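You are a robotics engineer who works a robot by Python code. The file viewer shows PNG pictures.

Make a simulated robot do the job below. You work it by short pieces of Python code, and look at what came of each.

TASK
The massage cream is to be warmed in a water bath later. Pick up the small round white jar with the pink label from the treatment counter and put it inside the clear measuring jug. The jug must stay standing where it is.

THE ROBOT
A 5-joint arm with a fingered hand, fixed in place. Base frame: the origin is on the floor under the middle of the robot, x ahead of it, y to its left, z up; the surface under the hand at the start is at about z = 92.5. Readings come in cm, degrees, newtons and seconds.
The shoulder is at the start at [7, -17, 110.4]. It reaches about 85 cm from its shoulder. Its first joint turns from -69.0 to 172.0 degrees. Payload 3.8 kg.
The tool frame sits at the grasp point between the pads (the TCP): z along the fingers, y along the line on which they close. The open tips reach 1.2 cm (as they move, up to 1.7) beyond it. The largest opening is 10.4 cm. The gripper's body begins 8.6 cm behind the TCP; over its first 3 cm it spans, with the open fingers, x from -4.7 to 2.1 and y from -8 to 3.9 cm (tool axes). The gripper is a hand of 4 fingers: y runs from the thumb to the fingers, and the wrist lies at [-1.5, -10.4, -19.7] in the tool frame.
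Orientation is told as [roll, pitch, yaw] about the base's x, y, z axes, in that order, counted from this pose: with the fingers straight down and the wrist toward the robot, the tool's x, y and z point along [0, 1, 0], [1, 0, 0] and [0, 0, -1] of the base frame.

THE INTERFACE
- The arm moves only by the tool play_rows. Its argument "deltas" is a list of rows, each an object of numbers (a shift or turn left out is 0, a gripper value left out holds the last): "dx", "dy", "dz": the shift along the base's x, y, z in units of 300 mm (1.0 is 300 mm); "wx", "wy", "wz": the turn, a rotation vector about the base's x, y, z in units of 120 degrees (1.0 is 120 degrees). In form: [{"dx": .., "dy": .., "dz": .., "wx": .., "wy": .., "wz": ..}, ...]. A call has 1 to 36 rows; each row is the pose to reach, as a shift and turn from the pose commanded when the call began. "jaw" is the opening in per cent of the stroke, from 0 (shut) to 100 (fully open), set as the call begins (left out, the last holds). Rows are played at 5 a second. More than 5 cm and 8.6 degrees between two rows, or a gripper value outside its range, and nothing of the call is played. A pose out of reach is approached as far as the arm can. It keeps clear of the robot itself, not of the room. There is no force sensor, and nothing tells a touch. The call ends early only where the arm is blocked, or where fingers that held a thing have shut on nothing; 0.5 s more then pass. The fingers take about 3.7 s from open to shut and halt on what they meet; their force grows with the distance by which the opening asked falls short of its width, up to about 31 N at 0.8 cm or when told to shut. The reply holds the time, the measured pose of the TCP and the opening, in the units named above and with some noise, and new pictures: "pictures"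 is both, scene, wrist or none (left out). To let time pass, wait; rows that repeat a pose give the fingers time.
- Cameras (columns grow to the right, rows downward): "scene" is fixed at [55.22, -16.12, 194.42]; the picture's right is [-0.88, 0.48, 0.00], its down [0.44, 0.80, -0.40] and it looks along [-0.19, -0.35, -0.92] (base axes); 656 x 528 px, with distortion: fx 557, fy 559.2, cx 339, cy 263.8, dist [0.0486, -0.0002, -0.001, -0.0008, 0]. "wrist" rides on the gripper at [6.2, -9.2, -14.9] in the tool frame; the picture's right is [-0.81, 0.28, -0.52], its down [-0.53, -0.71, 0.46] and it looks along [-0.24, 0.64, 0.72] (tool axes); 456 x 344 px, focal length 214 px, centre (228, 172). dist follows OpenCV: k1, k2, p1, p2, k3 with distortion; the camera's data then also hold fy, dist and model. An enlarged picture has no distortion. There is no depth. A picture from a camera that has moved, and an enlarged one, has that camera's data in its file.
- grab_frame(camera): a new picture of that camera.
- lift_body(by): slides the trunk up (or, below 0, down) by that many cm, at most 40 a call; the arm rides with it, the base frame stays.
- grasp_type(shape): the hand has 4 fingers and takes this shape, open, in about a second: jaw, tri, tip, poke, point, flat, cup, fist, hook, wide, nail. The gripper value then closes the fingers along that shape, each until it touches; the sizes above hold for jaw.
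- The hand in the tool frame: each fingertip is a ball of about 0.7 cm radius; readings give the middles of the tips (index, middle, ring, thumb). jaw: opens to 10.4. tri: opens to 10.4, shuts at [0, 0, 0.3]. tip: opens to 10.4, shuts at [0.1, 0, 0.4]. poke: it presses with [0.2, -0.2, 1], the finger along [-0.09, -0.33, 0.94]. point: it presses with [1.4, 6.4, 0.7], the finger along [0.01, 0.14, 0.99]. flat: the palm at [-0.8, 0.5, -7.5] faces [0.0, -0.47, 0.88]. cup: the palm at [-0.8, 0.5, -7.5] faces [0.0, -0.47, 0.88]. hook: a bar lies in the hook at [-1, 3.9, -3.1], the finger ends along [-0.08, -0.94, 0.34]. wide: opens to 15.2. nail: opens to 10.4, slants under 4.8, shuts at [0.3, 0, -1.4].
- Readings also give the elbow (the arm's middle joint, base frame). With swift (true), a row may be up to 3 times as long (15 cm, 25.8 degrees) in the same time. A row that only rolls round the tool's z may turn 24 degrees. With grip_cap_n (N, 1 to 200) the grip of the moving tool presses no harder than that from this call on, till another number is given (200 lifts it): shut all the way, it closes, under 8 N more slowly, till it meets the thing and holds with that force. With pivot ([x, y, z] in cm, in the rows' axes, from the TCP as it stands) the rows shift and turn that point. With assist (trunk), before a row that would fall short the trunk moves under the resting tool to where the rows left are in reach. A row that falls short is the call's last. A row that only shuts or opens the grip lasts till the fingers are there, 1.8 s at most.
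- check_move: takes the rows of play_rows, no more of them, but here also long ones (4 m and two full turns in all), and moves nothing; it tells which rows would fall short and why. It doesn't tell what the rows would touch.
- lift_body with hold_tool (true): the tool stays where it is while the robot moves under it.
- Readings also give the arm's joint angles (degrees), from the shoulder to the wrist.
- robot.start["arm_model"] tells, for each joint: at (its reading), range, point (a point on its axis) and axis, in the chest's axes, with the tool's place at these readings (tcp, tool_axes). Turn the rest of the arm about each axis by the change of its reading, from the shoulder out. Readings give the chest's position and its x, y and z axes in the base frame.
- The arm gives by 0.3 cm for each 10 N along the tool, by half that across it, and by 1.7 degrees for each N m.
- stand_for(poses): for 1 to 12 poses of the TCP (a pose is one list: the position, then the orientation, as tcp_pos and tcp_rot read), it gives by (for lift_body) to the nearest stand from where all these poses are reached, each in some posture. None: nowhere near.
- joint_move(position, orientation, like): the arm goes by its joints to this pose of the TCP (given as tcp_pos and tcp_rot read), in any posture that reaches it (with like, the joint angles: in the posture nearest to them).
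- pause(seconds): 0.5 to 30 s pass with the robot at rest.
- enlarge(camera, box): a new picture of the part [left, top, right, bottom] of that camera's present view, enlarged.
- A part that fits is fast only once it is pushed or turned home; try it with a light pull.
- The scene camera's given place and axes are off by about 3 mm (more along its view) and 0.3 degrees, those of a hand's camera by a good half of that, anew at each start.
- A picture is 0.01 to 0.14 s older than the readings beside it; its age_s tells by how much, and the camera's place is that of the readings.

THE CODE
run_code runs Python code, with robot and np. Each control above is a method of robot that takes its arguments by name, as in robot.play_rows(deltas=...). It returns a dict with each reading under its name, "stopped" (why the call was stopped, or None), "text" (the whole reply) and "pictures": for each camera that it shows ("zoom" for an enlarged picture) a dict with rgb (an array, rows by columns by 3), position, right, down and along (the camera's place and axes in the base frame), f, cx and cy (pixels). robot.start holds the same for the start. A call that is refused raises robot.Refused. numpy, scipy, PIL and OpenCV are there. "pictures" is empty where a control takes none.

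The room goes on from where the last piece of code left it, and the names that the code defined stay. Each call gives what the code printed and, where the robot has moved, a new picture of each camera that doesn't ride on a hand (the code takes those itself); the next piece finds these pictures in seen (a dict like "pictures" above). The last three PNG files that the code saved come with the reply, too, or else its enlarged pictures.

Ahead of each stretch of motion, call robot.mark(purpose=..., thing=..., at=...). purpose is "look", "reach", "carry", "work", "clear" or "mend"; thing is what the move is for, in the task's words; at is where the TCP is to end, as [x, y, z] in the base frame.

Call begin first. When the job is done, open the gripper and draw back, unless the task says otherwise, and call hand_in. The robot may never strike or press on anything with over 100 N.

Request:
begin()

```text
The code runs in /workdir/runs/start0.
time: 0.0
tcp_pos: [61.33, -32.53, 131.87]
tcp_rot: [0.0, 0.1, -0.1]
grip_width: 10.38
shape: jaw
fingertips: [[0.61, 5.78, 0.31], [-1.08, 6.02, 0.28], [-2.83, 5.97, 0.03], [0.04, -5.9, 0.15]]
joint angles: [127.0, 15.8, 0.0, 13.2, 0.0, -103.2, -15.8]
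elbow: [31.4, -26.25, 132.21]
trunk travel left (down, up): [-55.6, 38.4]
chest position: [0.04, 0.02, 110.48]
chest axes: [[1.0, 0.0, -0.0001], [0.0, 1.0, 0.0002], [0.0001, -0.0002, 1.0]]
at 0 s; pictures: scene
```

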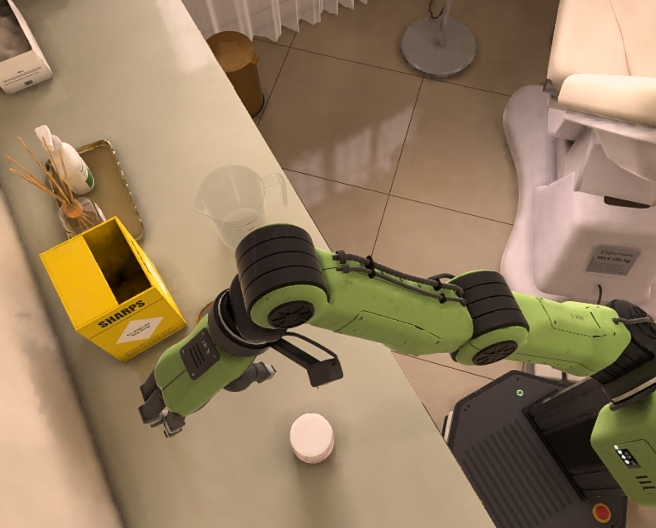

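```python
import json
from PIL import Image
print({k:(v if k not in('pictures',) else None) for k,v in robot.start.items()})
s=robot.start['pictures']['scene']
print({k:v for k,v in s.items() if k!='rgb'})
w=robot.grab_frame(camera='wrist')
print(w['text'])
W0=w['pictures']['wrist']
print({k:v for k,v in W0.items() if k!='rgb'})
Image.fromarray(W0['rgb']).resize((1368,1032),Image.LANCZOS).save('w0.png')
z1=robot.enlarge(camera='scene',box=[180,150,310,270])['pictures']['zoom']
Image.fromarray(z1['rgb']).save('z1.png')
z2=robot.enlarge(camera='scene',box=[260,395,365,485])['pictures']['zoom']
Image.fromarray(z2['rgb']).save('z2.png')
print({k:v for k,v in z1.items() if k!='rgb'},z1['rgb'].shape)
print({k:v for k,v in z2.items() if k!='rgb'},z2['rgb'].shape)
```

```text
{'stopped': None, 'text': 'time: 0.0\ntcp_pos: [61.33, -32.53, 131.87]\ntcp_rot: [0.0, 0.1, -0.1]\ngrip_width: 10.38\nshape: jaw\nfingertips: [[0.61, 5.78, 0.31], [-1.08, 6.02, 0.28], [-2.83, 5.97, 0.03], [0.04, -5.9, 0.15]]\njoint angles: [127.0, 15.8, 0.0, 13.2, 0.0, -103.2, -15.8]\nelbow: [31.4, -26.25, 132.21]\ntrunk travel left (down, up): [-55.6, 38.4]\nchest position: [0.04, 0.02, 110.48]\nchest axes: [[1.0, 0.0, -0.0001], [0.0, 1.0, 0.0002], [0.0001, -0.0002, 1.0]]', 'time': 0.0, 'tcp_pos': [61.33, -32.53, 131.87], 'tcp_rot': [0.0, 0.1, -0.1], 'grip_width': 10.38, 'shape': 'jaw', 'fingertips': [[0.61, 5.78, 0.31], [-1.08, 6.02, 0.28], [-2.83, 5.97, 0.03], [0.04, -5.9, 0.15]], 'joint angles': [127.0, 15.8, 0.0, 13.2, 0.0, -103.2, -15.8], 'elbow': [31.4, -26.25, 132.21], 'trunk travel left (down, up)': [-55.6, 38.4], 'chest position': [0.04, 0.02, 110.48], 'chest axes': [[1.0, 0.0, -0.0001], [0.0, 1.0, 0.0002], [0.0001, -0.0002, 1.0]], 'pictures': None, 'arm_model': {'at': [126.98, 15.83, 0.0, 13.16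, 0.0, -103.15, -15.82], 'range': [[-66.0, 170.0], [-23.0, 147.0], [0.0, 0.0], [2.0, 144.0], [0.0, 0.0], [-115.0, 115.0], [-172.0, 172.0]], 'point': [[6.99, -10.02, 0.01], [6.99, -16.94, 0.01], [14.82, -19.71, 5.91], [31.3, -26.19, 22.03], [39.1, -28.79, 26.88], [50.89, -33.9, 41.25], [54.2, -33.9, 36.86]], 'axis': [[0.0, -1.0, 0.0002], [0.6016, -0.0002, -0.7988], [0.0, 0.0, 0.0], [-0.2179, -0.9621, -0.1639], [0.0, 0.0, 0.0], [-0.2179, -0.9621, -0.1639], [0.6018, -0.0002, -0.7987]], 'slides': [False, False, False, False, False, False, False], 'tcp': [61.33, -32.41, 21.53], 'tool_axes': [[0.0001, 1.0, -0.0002], [1.0, -0.0001, -0.0001], [-0.0001, -0.0002, -1.0]]}}
{'position': array([ 55.22, -16.12, 194.42]), 'right': array([-0.8767,  0.4811,  0.    ]), 'down': array([ 0.441 ,  0.8036, -0.3997]), 'along': array([-0.1923, -0.3504, -0.9166]), 'f': 557.0, 'cx': 339.0, 'cy': 263.8, 'fy': 559.2, 'dist': array([ 0.0486, -0.0002, -0.001 , -0.0008,  0.    ]), 'model': 'radial', 'age_s': 0.038}
taken
{'position': array([ 52.15, -26.29, 146.82]), 'right': array([ 0.276 , -0.8101,  0.5172]), 'down': array([-0.7127, -0.5335, -0.4554]), 'along': array([ 0.645 , -0.243 , -0.7246]), 'f': 214.3, 'cx': 228.0, 'cy': 172.0, 'age_s': 0.021}
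{'position': array([ 55.22, -16.12, 194.42]), 'right': array([-0.8767,  0.4811,  0.    ]), 'down': array([ 0.441 ,  0.8036, -0.3997]), 'along': array([-0.1923, -0.3504, -0.9166]), 'f': 2464.8, 'cx': 742.1, 'cy': 500.0, 'age_s': 0.038} (527, 656, 3)
{'position': array([ 55.22, -16.12, 194.42]), 'right': array([-0.8767,  0.4811,  0.    ]), 'down': array([ 0.441 ,  0.8036, -0.3997]), 'along': array([-0.1923, -0.3504, -0.9166]), 'f': 3311.5, 'cx': 484.7, 'cy': -774.5, 'age_s': 0.038} (527, 656, 3)
at 0 s; pictures: w0.png, z1.png, z2.png
```

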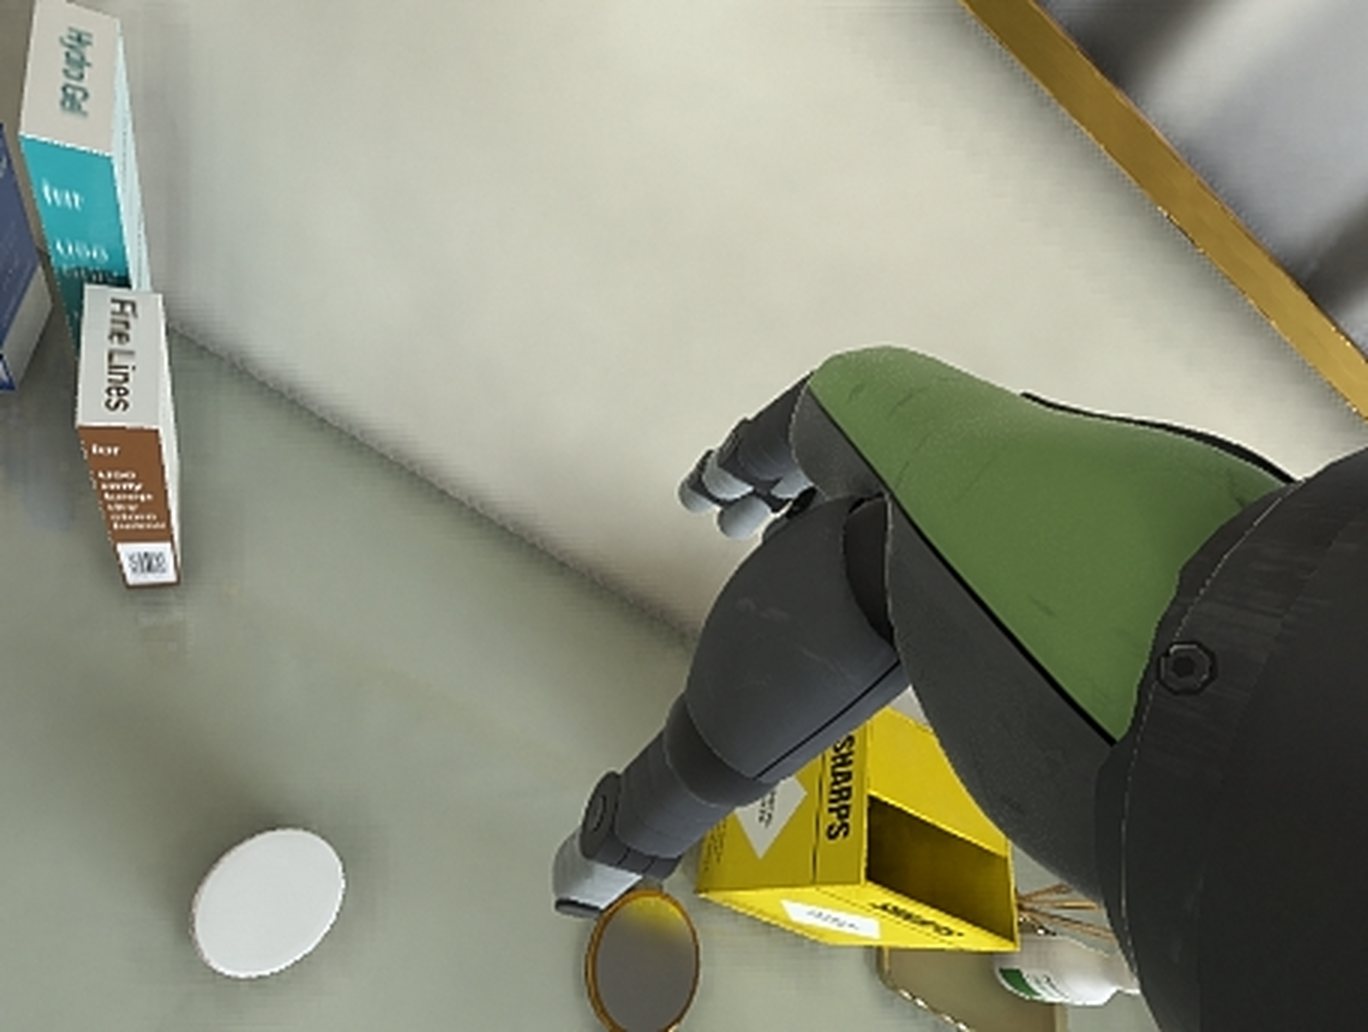

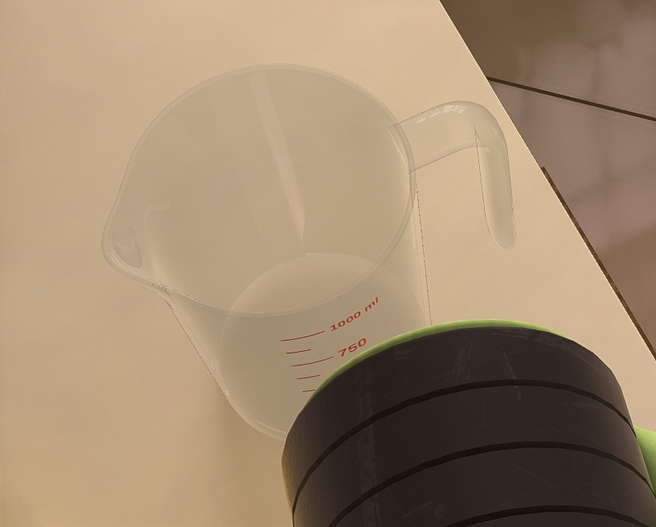

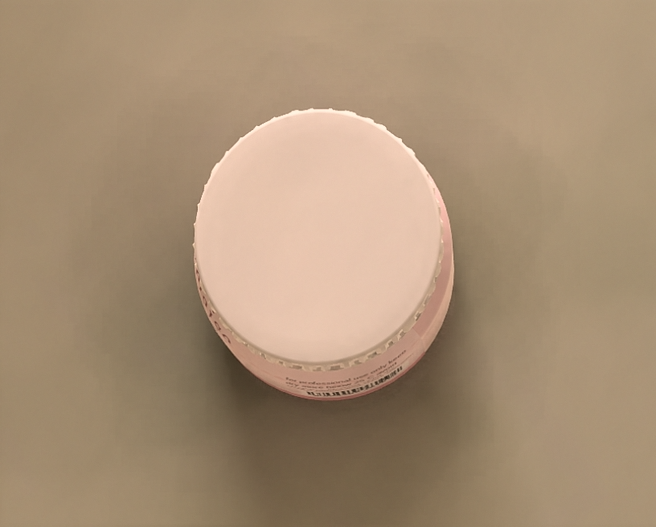

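```python
import cv2
from scipy.optimize import least_squares
from scipy.spatial.transform import Rotation as Rot
def ray(c,u,v):
    if 'dist' in c and c.get('dist') is not None:
        K=np.array([[c['f'],0,c['cx']],[0,c['fy'],c['cy']],[0,0,1]])
        x,y=cv2.undistortPoints(np.array([[[u,v]]],float),K,np.array(c['dist']))[0,0]
    else: x=(u-c['cx'])/c['f']; y=(v-c['cy'])/c['f']
    d=np.array(c['along'])+x*np.array(c['right'])+y*np.array(c['down'])
    return d/np.linalg.norm(d)
def atz(c,u,v,z):
    d=ray(c,u,v);p=np.array(c['position']);return p+d*(z-p[2])/d[2]
def proj(c,P):
    P=np.atleast_2d(P)-np.array(c['position'])
    X=np.stack([P@c['right'],P@c['down'],P@c['along']],1)
    if 'dist' in c and c.get('dist') is not None:
        K=np.array([[c['f'],0,c['cx']],[0,c['fy'],c['cy']],[0,0,1]])
        return cv2.projectPoints(X,np.zeros(3),np.zeros(3),K,np.array(c['dist']))[0][:,0]
    return np.stack([c['cx']+c['f']*X[:,0]/X[:,2],c['cy']+c['f']*X[:,1]/X[:,2]],1)
def tri(obs):
    A=np.zeros((3,3));b=np.zeros(3)
    for c,u,v in obs:
        d=ray(c,u,v);M=np.eye(3)-np.outer(d,d);A+=M;b+=M@c['position']
    P=np.linalg.solve(A,b)
    return P,[np.linalg.norm(np.cross(P-c['position'],ray(c,u,v))) for c,u,v in obs]
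np.set_printoptions(precision=2,suppress=True,linewidth=160)
print(tri([(z2,318,236),(W0,269/3,902/3)]))
for z in (92.5,95,97,99,101):
    print(z,atz(z2,318,236,z),np.linalg.norm(atz(z2,194,236,z)-atz(z2,443,236,z)),atz(W0,269/3,902/3,z),atz(W0,643/3,962/3,z))
for z in (92.5,104,106,108,110):
    print(z,[atz(z1,*p,z) for p in [(275,64),(255,316),(415,180),(125,175),(103,245),(480,105)]])
print([atz(z1,*p,92.5) for p in [(315,253),(220,340),(280,438),(430,325)]])
print('edge',[atz(s,*p,92.5) for p in [(182,0),(310,215),(474,527)]])
a=robot.enlarge(camera='wrist',box=[50,260,130,340])['pictures']['zoom']
Image.fromarray(a['rgb']).save('a.png')
b=robot.enlarge(camera='scene',box=[0,100,330,440])['pictures']['zoom']
Image.fromarray(b['rgb']).resize((1312,1054),Image.LANCZOS).save('b.png')
c=robot.enlarge(camera='scene',box=[188,160,298,260])['pictures']['zoom']
g=c['rgb'].astype(float)
g=np.clip((g-np.array([175,150,120]))*4+128,0,255).astype(np.uint8)
Image.fromarray(g).resize((1312,1054),Image.LANCZOS).save('c.png')
```

```text
(array([ 53.75, -27.82,  99.68]), [np.float64(0.24783731603921608), np.float64(0.24783731603921605)])
92.5 [ 53.89 -28.82  92.5 ] 7.379248551460898 [ 53.74 -27.94  92.5 ] [ 58.88 -54.7   92.5 ]
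95 [ 53.92 -28.51  95.  ] 7.198242650963914 [ 53.66 -27.86  95.  ] [ 58.57 -53.39  95.  ]
97 [ 53.94 -28.26  97.  ] 7.053437930566334 [ 53.61 -27.8   97.  ] [ 58.32 -52.35  97.  ]
99 [ 53.97 -28.01  99.  ] 6.908633210168746 [ 53.55 -27.74  99.  ] [ 58.07 -51.3   99.  ]
101 [ 54.   -27.76 101.  ] 6.763828489771168 [ 53.49 -27.68 101.  ] [ 57.83 -50.25 101.  ]
92.5 [array([ 42.67, -86.45,  92.5 ]), array([ 49.25, -74.22,  92.5 ]), array([ 39.52, -77.24,  92.5 ]), array([ 51.57, -84.17,  92.5 ]), array([ 53.99, -81.13,  92.5 ]), array([ 34.93, -79.52,  92.5 ])]
104 [array([ 44.09, -78.52, 104.  ]), array([ 49.92, -67.66, 104.  ]), array([ 41.29, -70.35, 104.  ]), array([ 51.98, -76.49, 104.  ]), array([ 54.12, -73.79, 104.  ]), array([ 37.22, -72.37, 104.  ])]
106 [array([ 44.33, -77.14, 106.  ]), array([ 50.04, -66.52, 106.  ]), array([ 41.6 , -69.15, 106.  ]), array([ 52.05, -75.16, 106.  ]), array([ 54.15, -72.52, 106.  ]), array([ 37.62, -71.12, 106.  ])]
108 [array([ 44.58, -75.76, 108.  ]), array([ 50.16, -65.38, 108.  ]), array([ 41.91, -67.95, 108.  ]), array([ 52.12, -73.82, 108.  ]), array([ 54.17, -71.24, 108.  ]), array([ 38.01, -69.88, 108.  ])]
110 [array([ 44.82, -74.38, 110.  ]), array([ 50.27, -64.24, 110.  ]), array([ 42.22, -66.75, 110.  ]), array([ 52.2 , -72.49, 110.  ]), array([ 54.2 , -69.97, 110.  ]), array([ 38.41, -68.63, 110.  ])]
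[array([ 45.39, -75.92,  92.5 ]), array([ 51.19, -73.85,  92.5 ]), array([ 50.83, -67.93,  92.5 ]), array([ 42.3 , -69.86,  92.5 ])]
edge [array([  33.76, -135.58,   92.5 ]), array([ 33.82, -67.61,  92.5 ]), array([36.99, -3.28, 92.5 ])]
at 0 s; pictures: a.png, b.png, c.png
```

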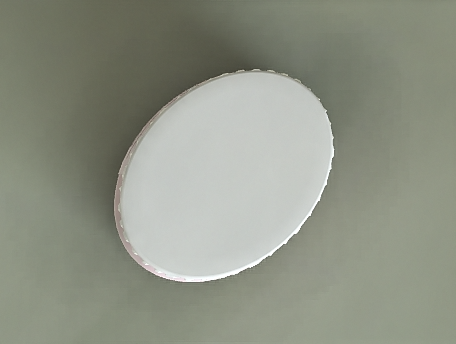

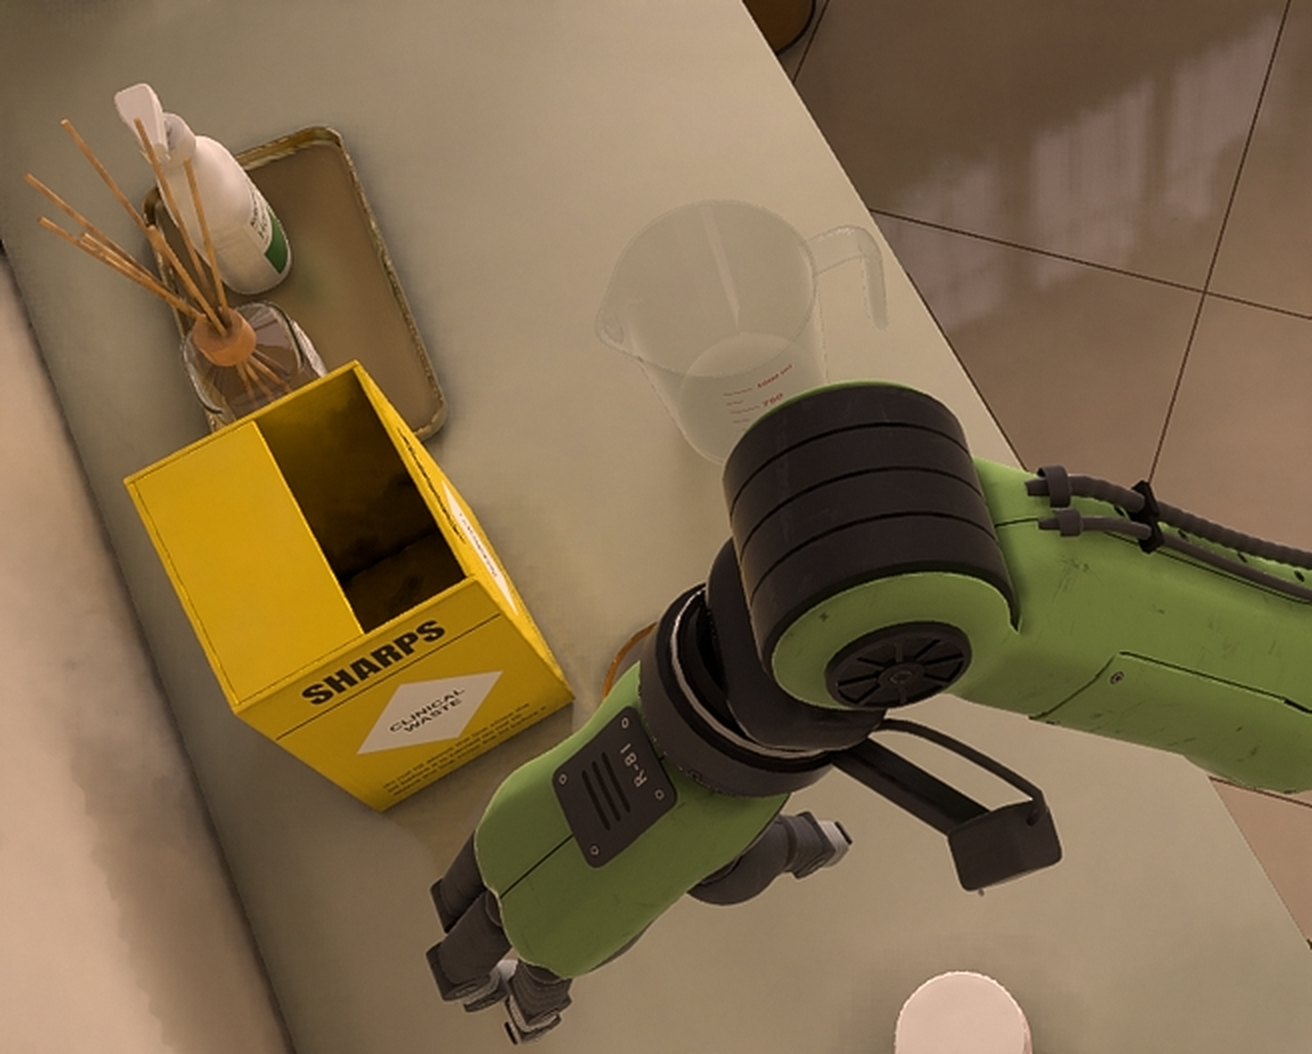

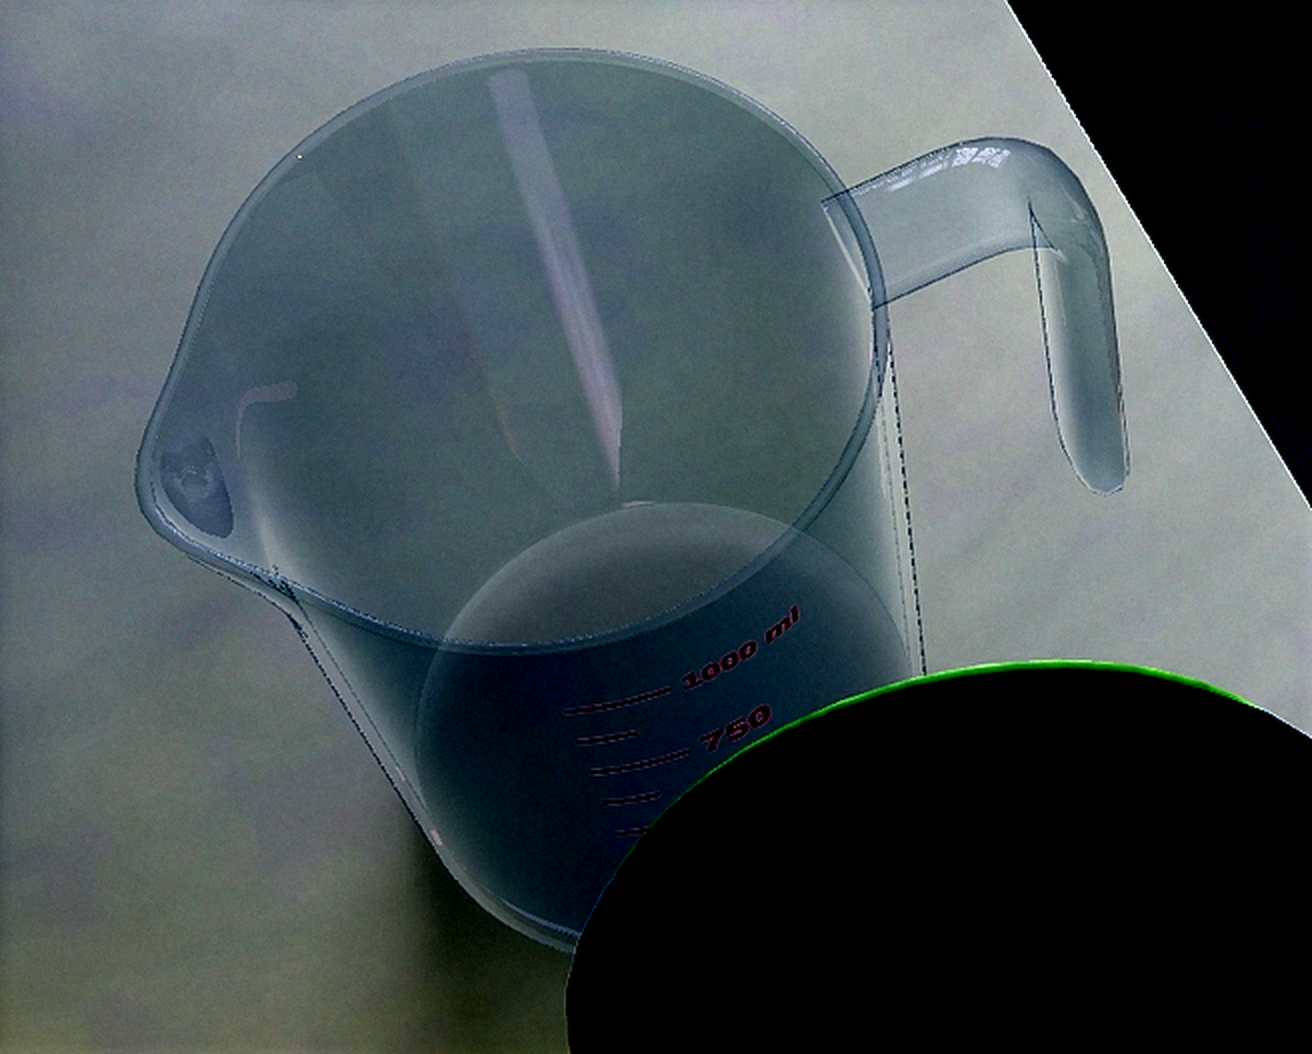

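```python
C0=c
rim=np.array([(560,47),(480,54),(400,82),(330,122),(270,175),(640,56),(720,85),(790,130),(840,183),(875,250),(889,320),(882,400),(850,480),(800,541),(740,588),(660,630),(580,650),(500,655),(430,646)])/2
base=np.array([(660,501),(580,512),(500,558),(450,620),(420,700),(740,510),(810,537),(870,590),(900,640),(416,760)])/2
baseo=np.array([(570,953),(520,932),(480,903),(455,875)])/2
def circfit(P):
    P=np.array(P)[:,:2]
    r=least_squares(lambda q:np.linalg.norm(P-q[:2],axis=1)-q[2],[*P.mean(0),5]);return r.x,np.abs(r.fun).max()
for z in (105,106,106.5,107,107.5,108,109): print(z,circfit([atz(C0,*p,z) for p in rim]))
for z in (92.5,92.9,93.2): print('base',z,circfit([atz(C0,*p,z) for p in base]),circfit([atz(C0,*p,z) for p in np.vstack([base,np.array([(570,937),(520,915)])/2])]))
h=robot.enlarge(camera='scene',box=[120,280,350,450])['pictures']['zoom']
H0=h
Image.fromarray((255*(h['rgb']/255.)**0.65).astype(np.uint8)).resize((1312,1054),Image.LANCZOS).save('h.png')
j=robot.enlarge(camera='scene',box=[275,405,350,470])['pictures']['zoom'];J0=j
Image.fromarray(j['rgb']).resize((1312,1054),Image.LANCZOS).save('j.png')
print(j['f'],a['f'])
Image.fromarray(a['rgb']).resize((1368,1032),Image.LANCZOS).save('a.png');A0=a
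```

```text
105 (array([ 46.94, -72.33,   6.13]), np.float64(0.07865890750059368))
106 (array([ 47.04, -71.7 ,   6.06]), np.float64(0.07777925074362724))
106.5 (array([ 47.08, -71.39,   6.03]), np.float64(0.07733942236665481))
107 (array([ 47.13, -71.07,   6.  ]), np.float64(0.07689959397684731))
107.5 (array([ 47.17, -70.76,   5.96]), np.float64(0.07645976561193013))
108 (array([ 47.22, -70.44,   5.93]), np.float64(0.07601993721796596))
109 (array([ 47.31, -69.82,   5.86]), np.float64(0.07514028046383814))
base 92.5 (array([ 47.11, -71.51,   4.76]), np.float64(0.09491614552221783)) (array([ 47.14, -71.42,   4.83]), np.float64(0.12457452572203565))
base 92.9 (array([ 47.14, -71.29,   4.74]), np.float64(0.09454363322861248)) (array([ 47.17, -71.2 ,   4.81]), np.float64(0.12408561471382207))
base 93.2 (array([ 47.17, -71.13,   4.73]), np.float64(0.09426424897010133)) (array([ 47.2 , -71.04,   4.79]), np.float64(0.1237189314612488))
4585.2 921.3
at 0 s; pictures: h.png, j.png, a.png
```

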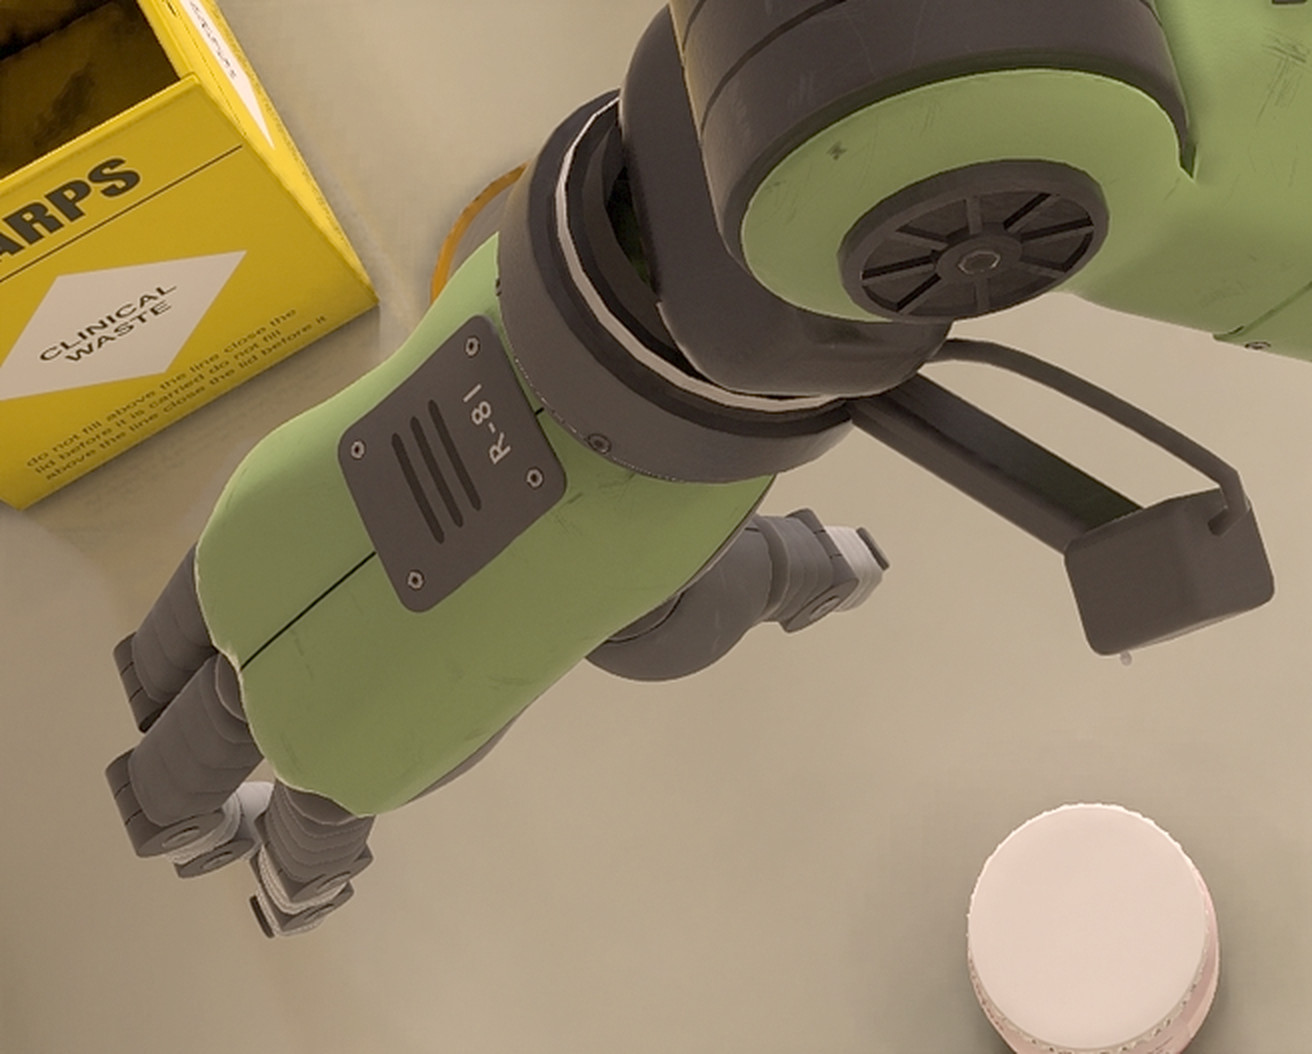

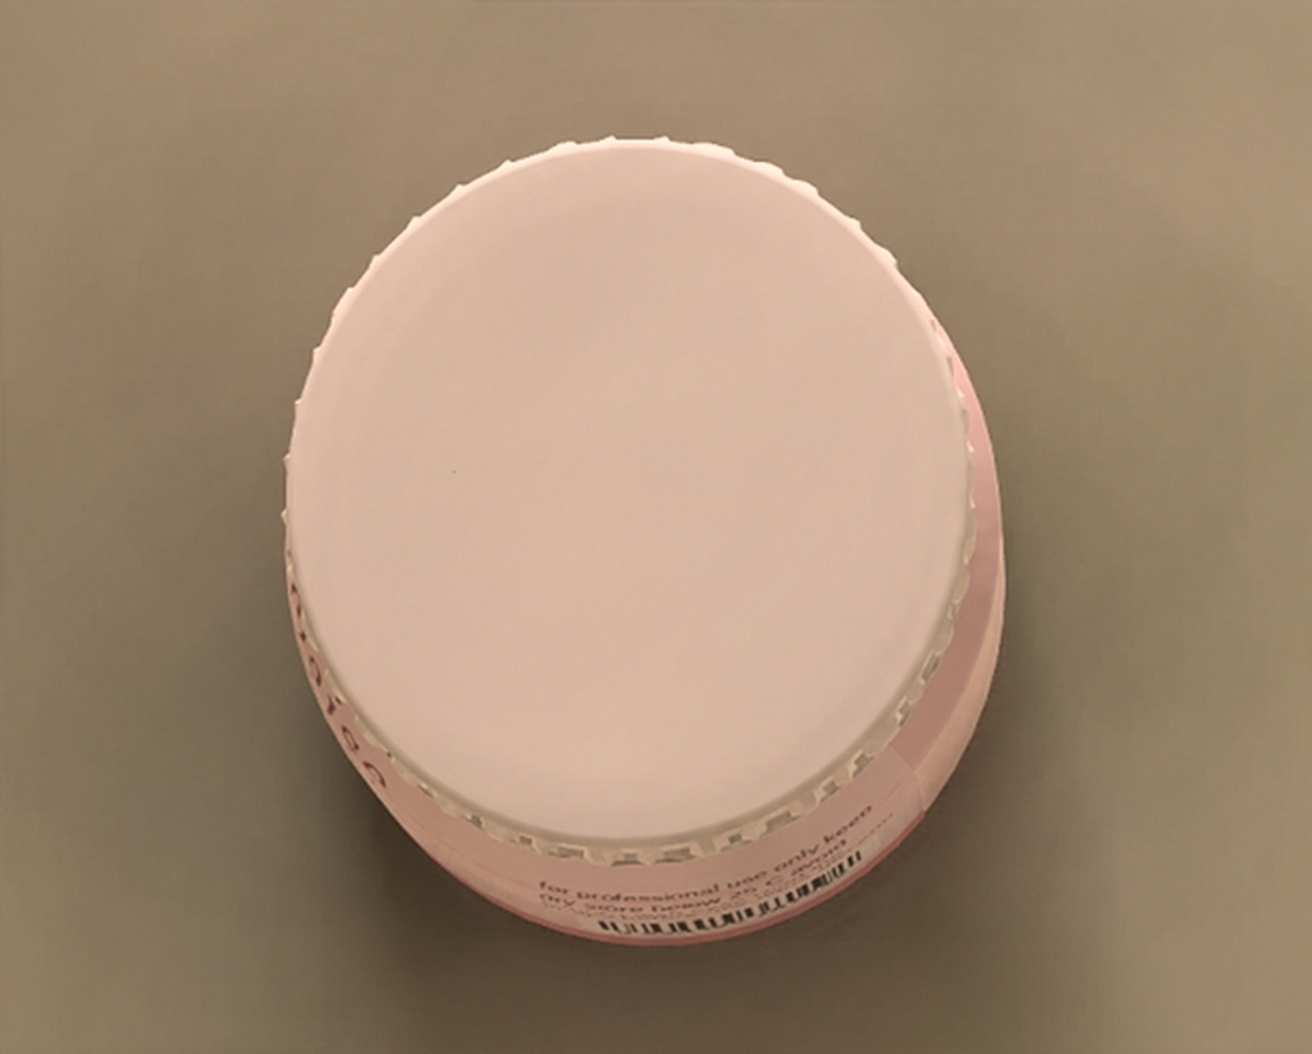

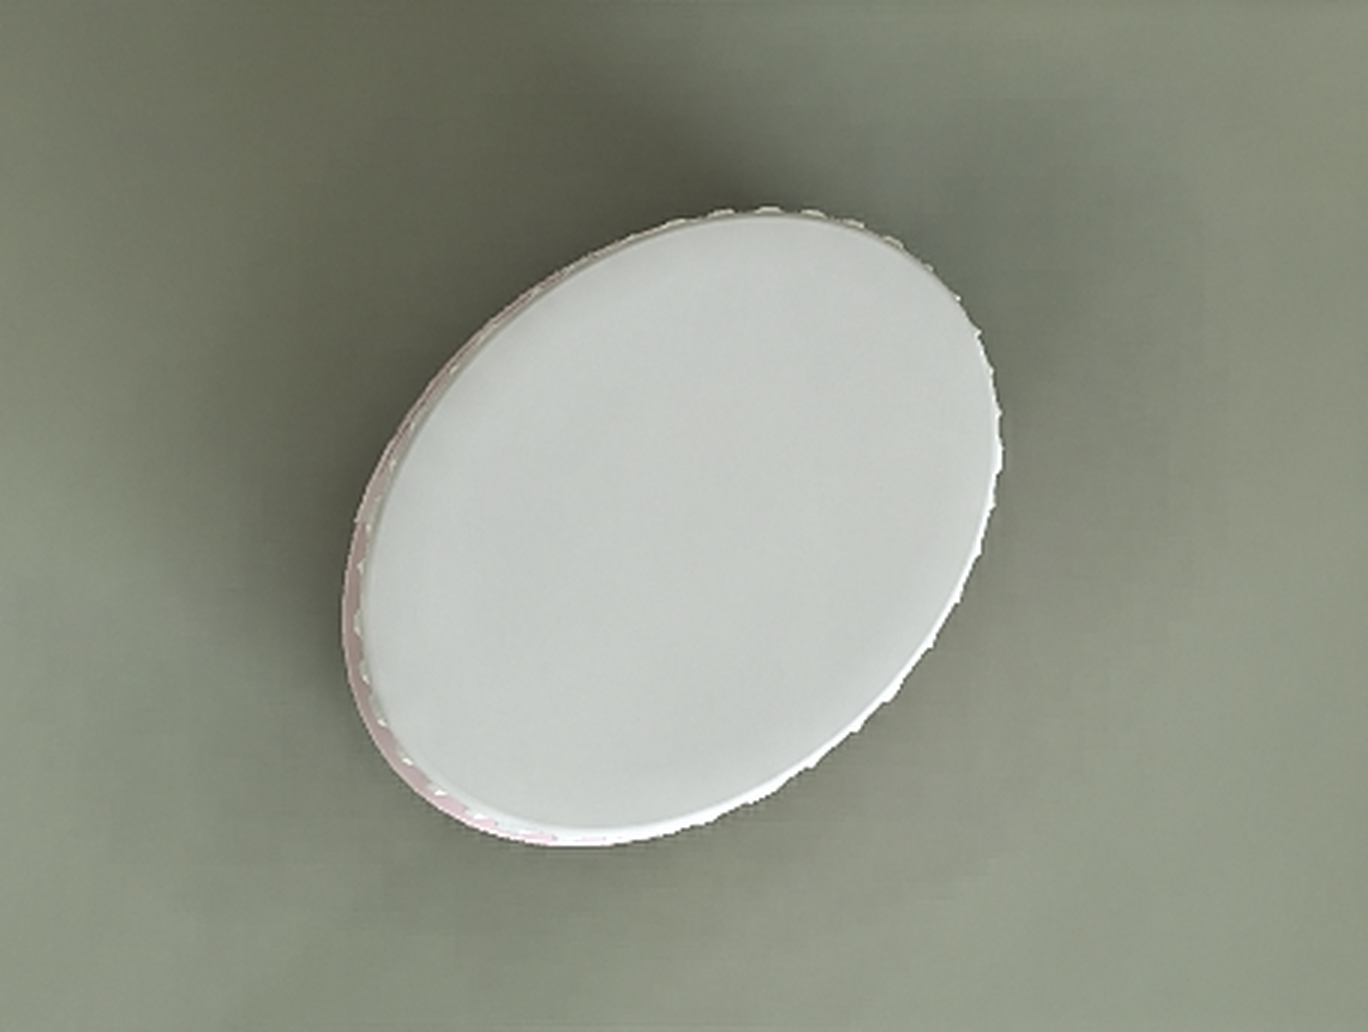

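```python
lidS=np.array([(640,139),(540,152),(440,205),(362,280),(310,380),(287,490),(300,600),(345,700),(420,778),(520,828),(620,843),(720,832),(820,782),(900,698),(955,590),(970,480),(950,365),(905,280),(835,205),(745,158)])/2
lidW=np.array([(770,213),(680,227),(600,262),(520,318),(450,388),(395,475),(368,560),(367,650),(395,730),(450,795),(530,828),(600,838),(690,822),(780,783),(870,712),(940,622),(985,525),(998,430),(975,345),(930,275),(850,228)])/3
bodyS=np.array([(670,946),(570,936),(480,895),(400,830),(335,740),(760,932),(850,888),(925,815),(980,720),(1005,610),(1000,490),(975,395)])/2
for z in (96,97,98,99,100,101,102,103):
    print(z,circfit([atz(J0,*p,z) for p in lidS]),circfit([atz(A0,*p,z) for p in lidW]))
for z in (92.5,93,93.5,94,95): print(z,circfit([atz(J0,*p,z) for p in bodyS[[0,1,2,3,5,6,7,8]]]))
am=robot.start['arm_model']
idx=[0,1,3,5,6]
q0=np.array(am['at']);PT=np.array(am['point']);AX=np.array(am['axis']);rng=np.array(am['range'])
R0=np.array([[0,1,0],[1,0,0],[0,0,-1.]]).T
def fk(q5,h=110.48,full=False):
    R=np.eye(3);t=np.zeros(3);pts=[]
    for k,i in enumerate(idx):
        pts.append(R@PT[i]+t+[0,0,h])
        Ri=Rot.from_rotvec(AX[i]/np.linalg.norm(AX[i])*np.radians(q5[k]-q0[i])).as_matrix()
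        t=t+R@(PT[i]-Ri@PT[i]);R=R@Ri
    p=R@np.array(am['tcp'])+t+[0,0,h];Rt=R@np.array(am['tool_axes']).T
    return (p,Rt,np.array(pts)) if full else (p,Rt)
def rpy(R): return Rot.from_matrix(R@R0.T).as_euler('xyz',degrees=True)
def Rof(e): return Rot.from_euler('xyz',e,degrees=True).as_matrix()@R0
def ik(p,R,seed=None,n=30):
    out=[]
    rs=np.random.RandomState(0)
    lo=np.r_[rng[idx,0],110.48-55.6];hi=np.r_[rng[idx,1],110.48+38.4]
    for k in range(n if seed is None else 1):
        x0=lo+(hi-lo)*rs.rand(6) if seed is None else np.clip(seed,lo+1e-3,hi-1e-3)
        def f(x):
            pp,RR=fk(x[:5],x[5]);return np.r_[pp-p,20*Rot.from_matrix(RR@R.T).as_rotvec()]
        r=least_squares(f,x0,bounds=(lo,hi))
        if seed is not None: return r.x,np.linalg.norm(r.fun)
        if r.cost<1e-3 and not any(np.abs(r.x-o).max()<1 for o in out): out.append(r.x)
    return out
for name,p in (('jar',[53.8,-27.9,99]),('jug',[47.1,-71.3,99.5])):
    for yaw in range(-90,61,10):
        print(name,yaw,ik(np.array(p),Rof([0,0,yaw]),n=12))
```

```text
96 (array([ 53.91, -28.4 ,   3.52]), np.float64(0.03254648685891848)) (array([ 53.84, -27.94,   3.68]), np.float64(0.0475506799695804))
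97 (array([ 53.93, -28.28,   3.48]), np.float64(0.032215797101772026)) (array([ 53.81, -27.91,   3.61]), np.float64(0.046615011349421476))
98 (array([ 53.94, -28.15,   3.45]), np.float64(0.031885107343143204)) (array([ 53.78, -27.87,   3.54]), np.float64(0.04567934272829888))
99 (array([ 53.95, -28.03,   3.41]), np.float64(0.031554417577403626)) (array([ 53.74, -27.84,   3.46]), np.float64(0.04474367410569213))
100 (array([ 53.97, -27.9 ,   3.38]), np.float64(0.03122372781956928)) (array([ 53.71, -27.81,   3.39]), np.float64(0.043808005481229095))
101 (array([ 53.98, -27.78,   3.34]), np.float64(0.030893038059085498)) (array([ 53.68, -27.78,   3.32]), np.float64(0.042872336857128435))
102 (array([ 53.99, -27.65,   3.31]), np.float64(0.030562348297010544)) (array([ 53.64, -27.74,   3.25]), np.float64(0.04193666822869879))
103 (array([ 54.01, -27.53,   3.27]), np.float64(0.030231658535325057)) (array([ 53.61, -27.71,   3.17]), np.float64(0.04100099961760195))
92.5 (array([ 54.01, -27.81,   3.68]), np.float64(0.018149437224522558))
93 (array([ 54.01, -27.75,   3.67]), np.float64(0.018060399564713947))
93.5 (array([ 54.02, -27.7 ,   3.65]), np.float64(0.017971361900998684))
94 (array([ 54.03, -27.64,   3.63]), np.float64(0.017882324216287326))
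95 (array([ 54.04, -27.52,   3.59]), np.float64(0.017704248893140928))
jar -90 []
jar -80 []
jar -70 []
jar -60 []
jar -50 []
jar -40 []
jar -30 [array([  31.03,   17.41,  117.01, -115.  ,   25.4 ,  122.86])]
jar -20 []
jar -10 []
jar 0 []
jar 10 [array([-44.23, 146.63, 112.41, -11.45, 139.11, 124.36])]
jar 20 [array([-37.98, 143.8 , 110.15,   0.26, 129.36, 120.38])]
jar 30 [array([-32.29, 142.81, 106.18,  13.69, 121.91, 115.81])]
jar 40 []
jar 50 []
jar 60 []
jug -90 [array([ 58.1 ,  54.95,  52.25, -94.95,  45.97, 115.48]), array([ 44.39,  46.51,  27.12, -61.09,  59.5 , 139.71])]
jug -80 [array([ 67.53,  55.86,  52.46, -96.74,  31.72, 108.85]), array([ 50.66,  45.27,   9.03, -42.51,  48.45, 143.58])]
jug -70 [array([ 76.6 ,  55.73,  49.74, -96.57,  18.56, 104.25])]
jug -60 [array([ 85.51,  55.17,  44.9 , -95.5 ,   6.14, 100.9 ])]
jug -50 [array([ 94.17,  54.58,  38.15, -93.72,  -5.64,  98.65])]
jug -40 [array([102.46,  54.3 ,  29.47, -91.04, -16.91,  97.64])]
jug -30 [array([-65.33, 115.  ,  46.42,  24.19, 141.07, 128.88]), array([110.24,  54.73,  18.46, -86.85, -27.97,  98.29])]
jug -20 [array([-60.03, 113.84,  41.82,  35.18, 130.61, 124.71]), array([117.38,  56.77,   2.58, -78.35, -39.72, 102.33])]
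jug -10 [array([-56.25, 115.19,  31.41,  51.97, 123.37, 117.73])]
jug 0 []
jug 10 []
jug 20 []
jug 30 []
jug 40 []
jug 50 []
jug 60 []
at 0 s; pictures: none, as the robot has not moved
```

```python
def gam(im,g=0.6): return (255*(im/255.)**g).astype(np.uint8)
def save(c,name,k=2,g=1.0):
    im=Image.fromarray(gam(c['rgb'],g));im.resize((im.width*k,im.height*k),Image.LANCZOS).save(name)
F1=robot.enlarge(camera='wrist',box=[210,110,310,190])['pictures']['zoom'];save(F1,'f1.png',3,.6)
F2=robot.enlarge(camera='scene',box=[125,360,215,445])['pictures']['zoom'];save(F2,'f2.png',2,.55)
F3=robot.enlarge(camera='wrist',box=[150,150,350,320])['pictures']['zoom'];save(F3,'f3.png',3,.6)
Rs=Rof(robot.start['tcp_rot']);ps=np.array(robot.start['tcp_pos'])
tips=np.array(robot.start['fingertips'])@Rs.T+ps
print(proj(F1,tips)*3,proj(F2,tips)*2,proj(F3,tips)*3,proj(H0,tips)*2)
```

```text
[[ 371.38  712.27]
 [ 546.11  802.24]
 [ 729.05  905.97]
 [ -86.76 2288.05]] [[ 688.23  833.39]
 [ 589.66  672.4 ]
 [ 513.61  487.8 ]
 [1864.97  134.51]] [[597.65  92.31]
 [679.88 134.65]
 [765.98 183.47]
 [382.03 833.93]] [[300.39 879.13]
 [255.17 805.27]
 [220.28 720.58]
 [840.27 558.5 ]]
at 0 s; pictures: f1.png, f2.png, f3.png
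```

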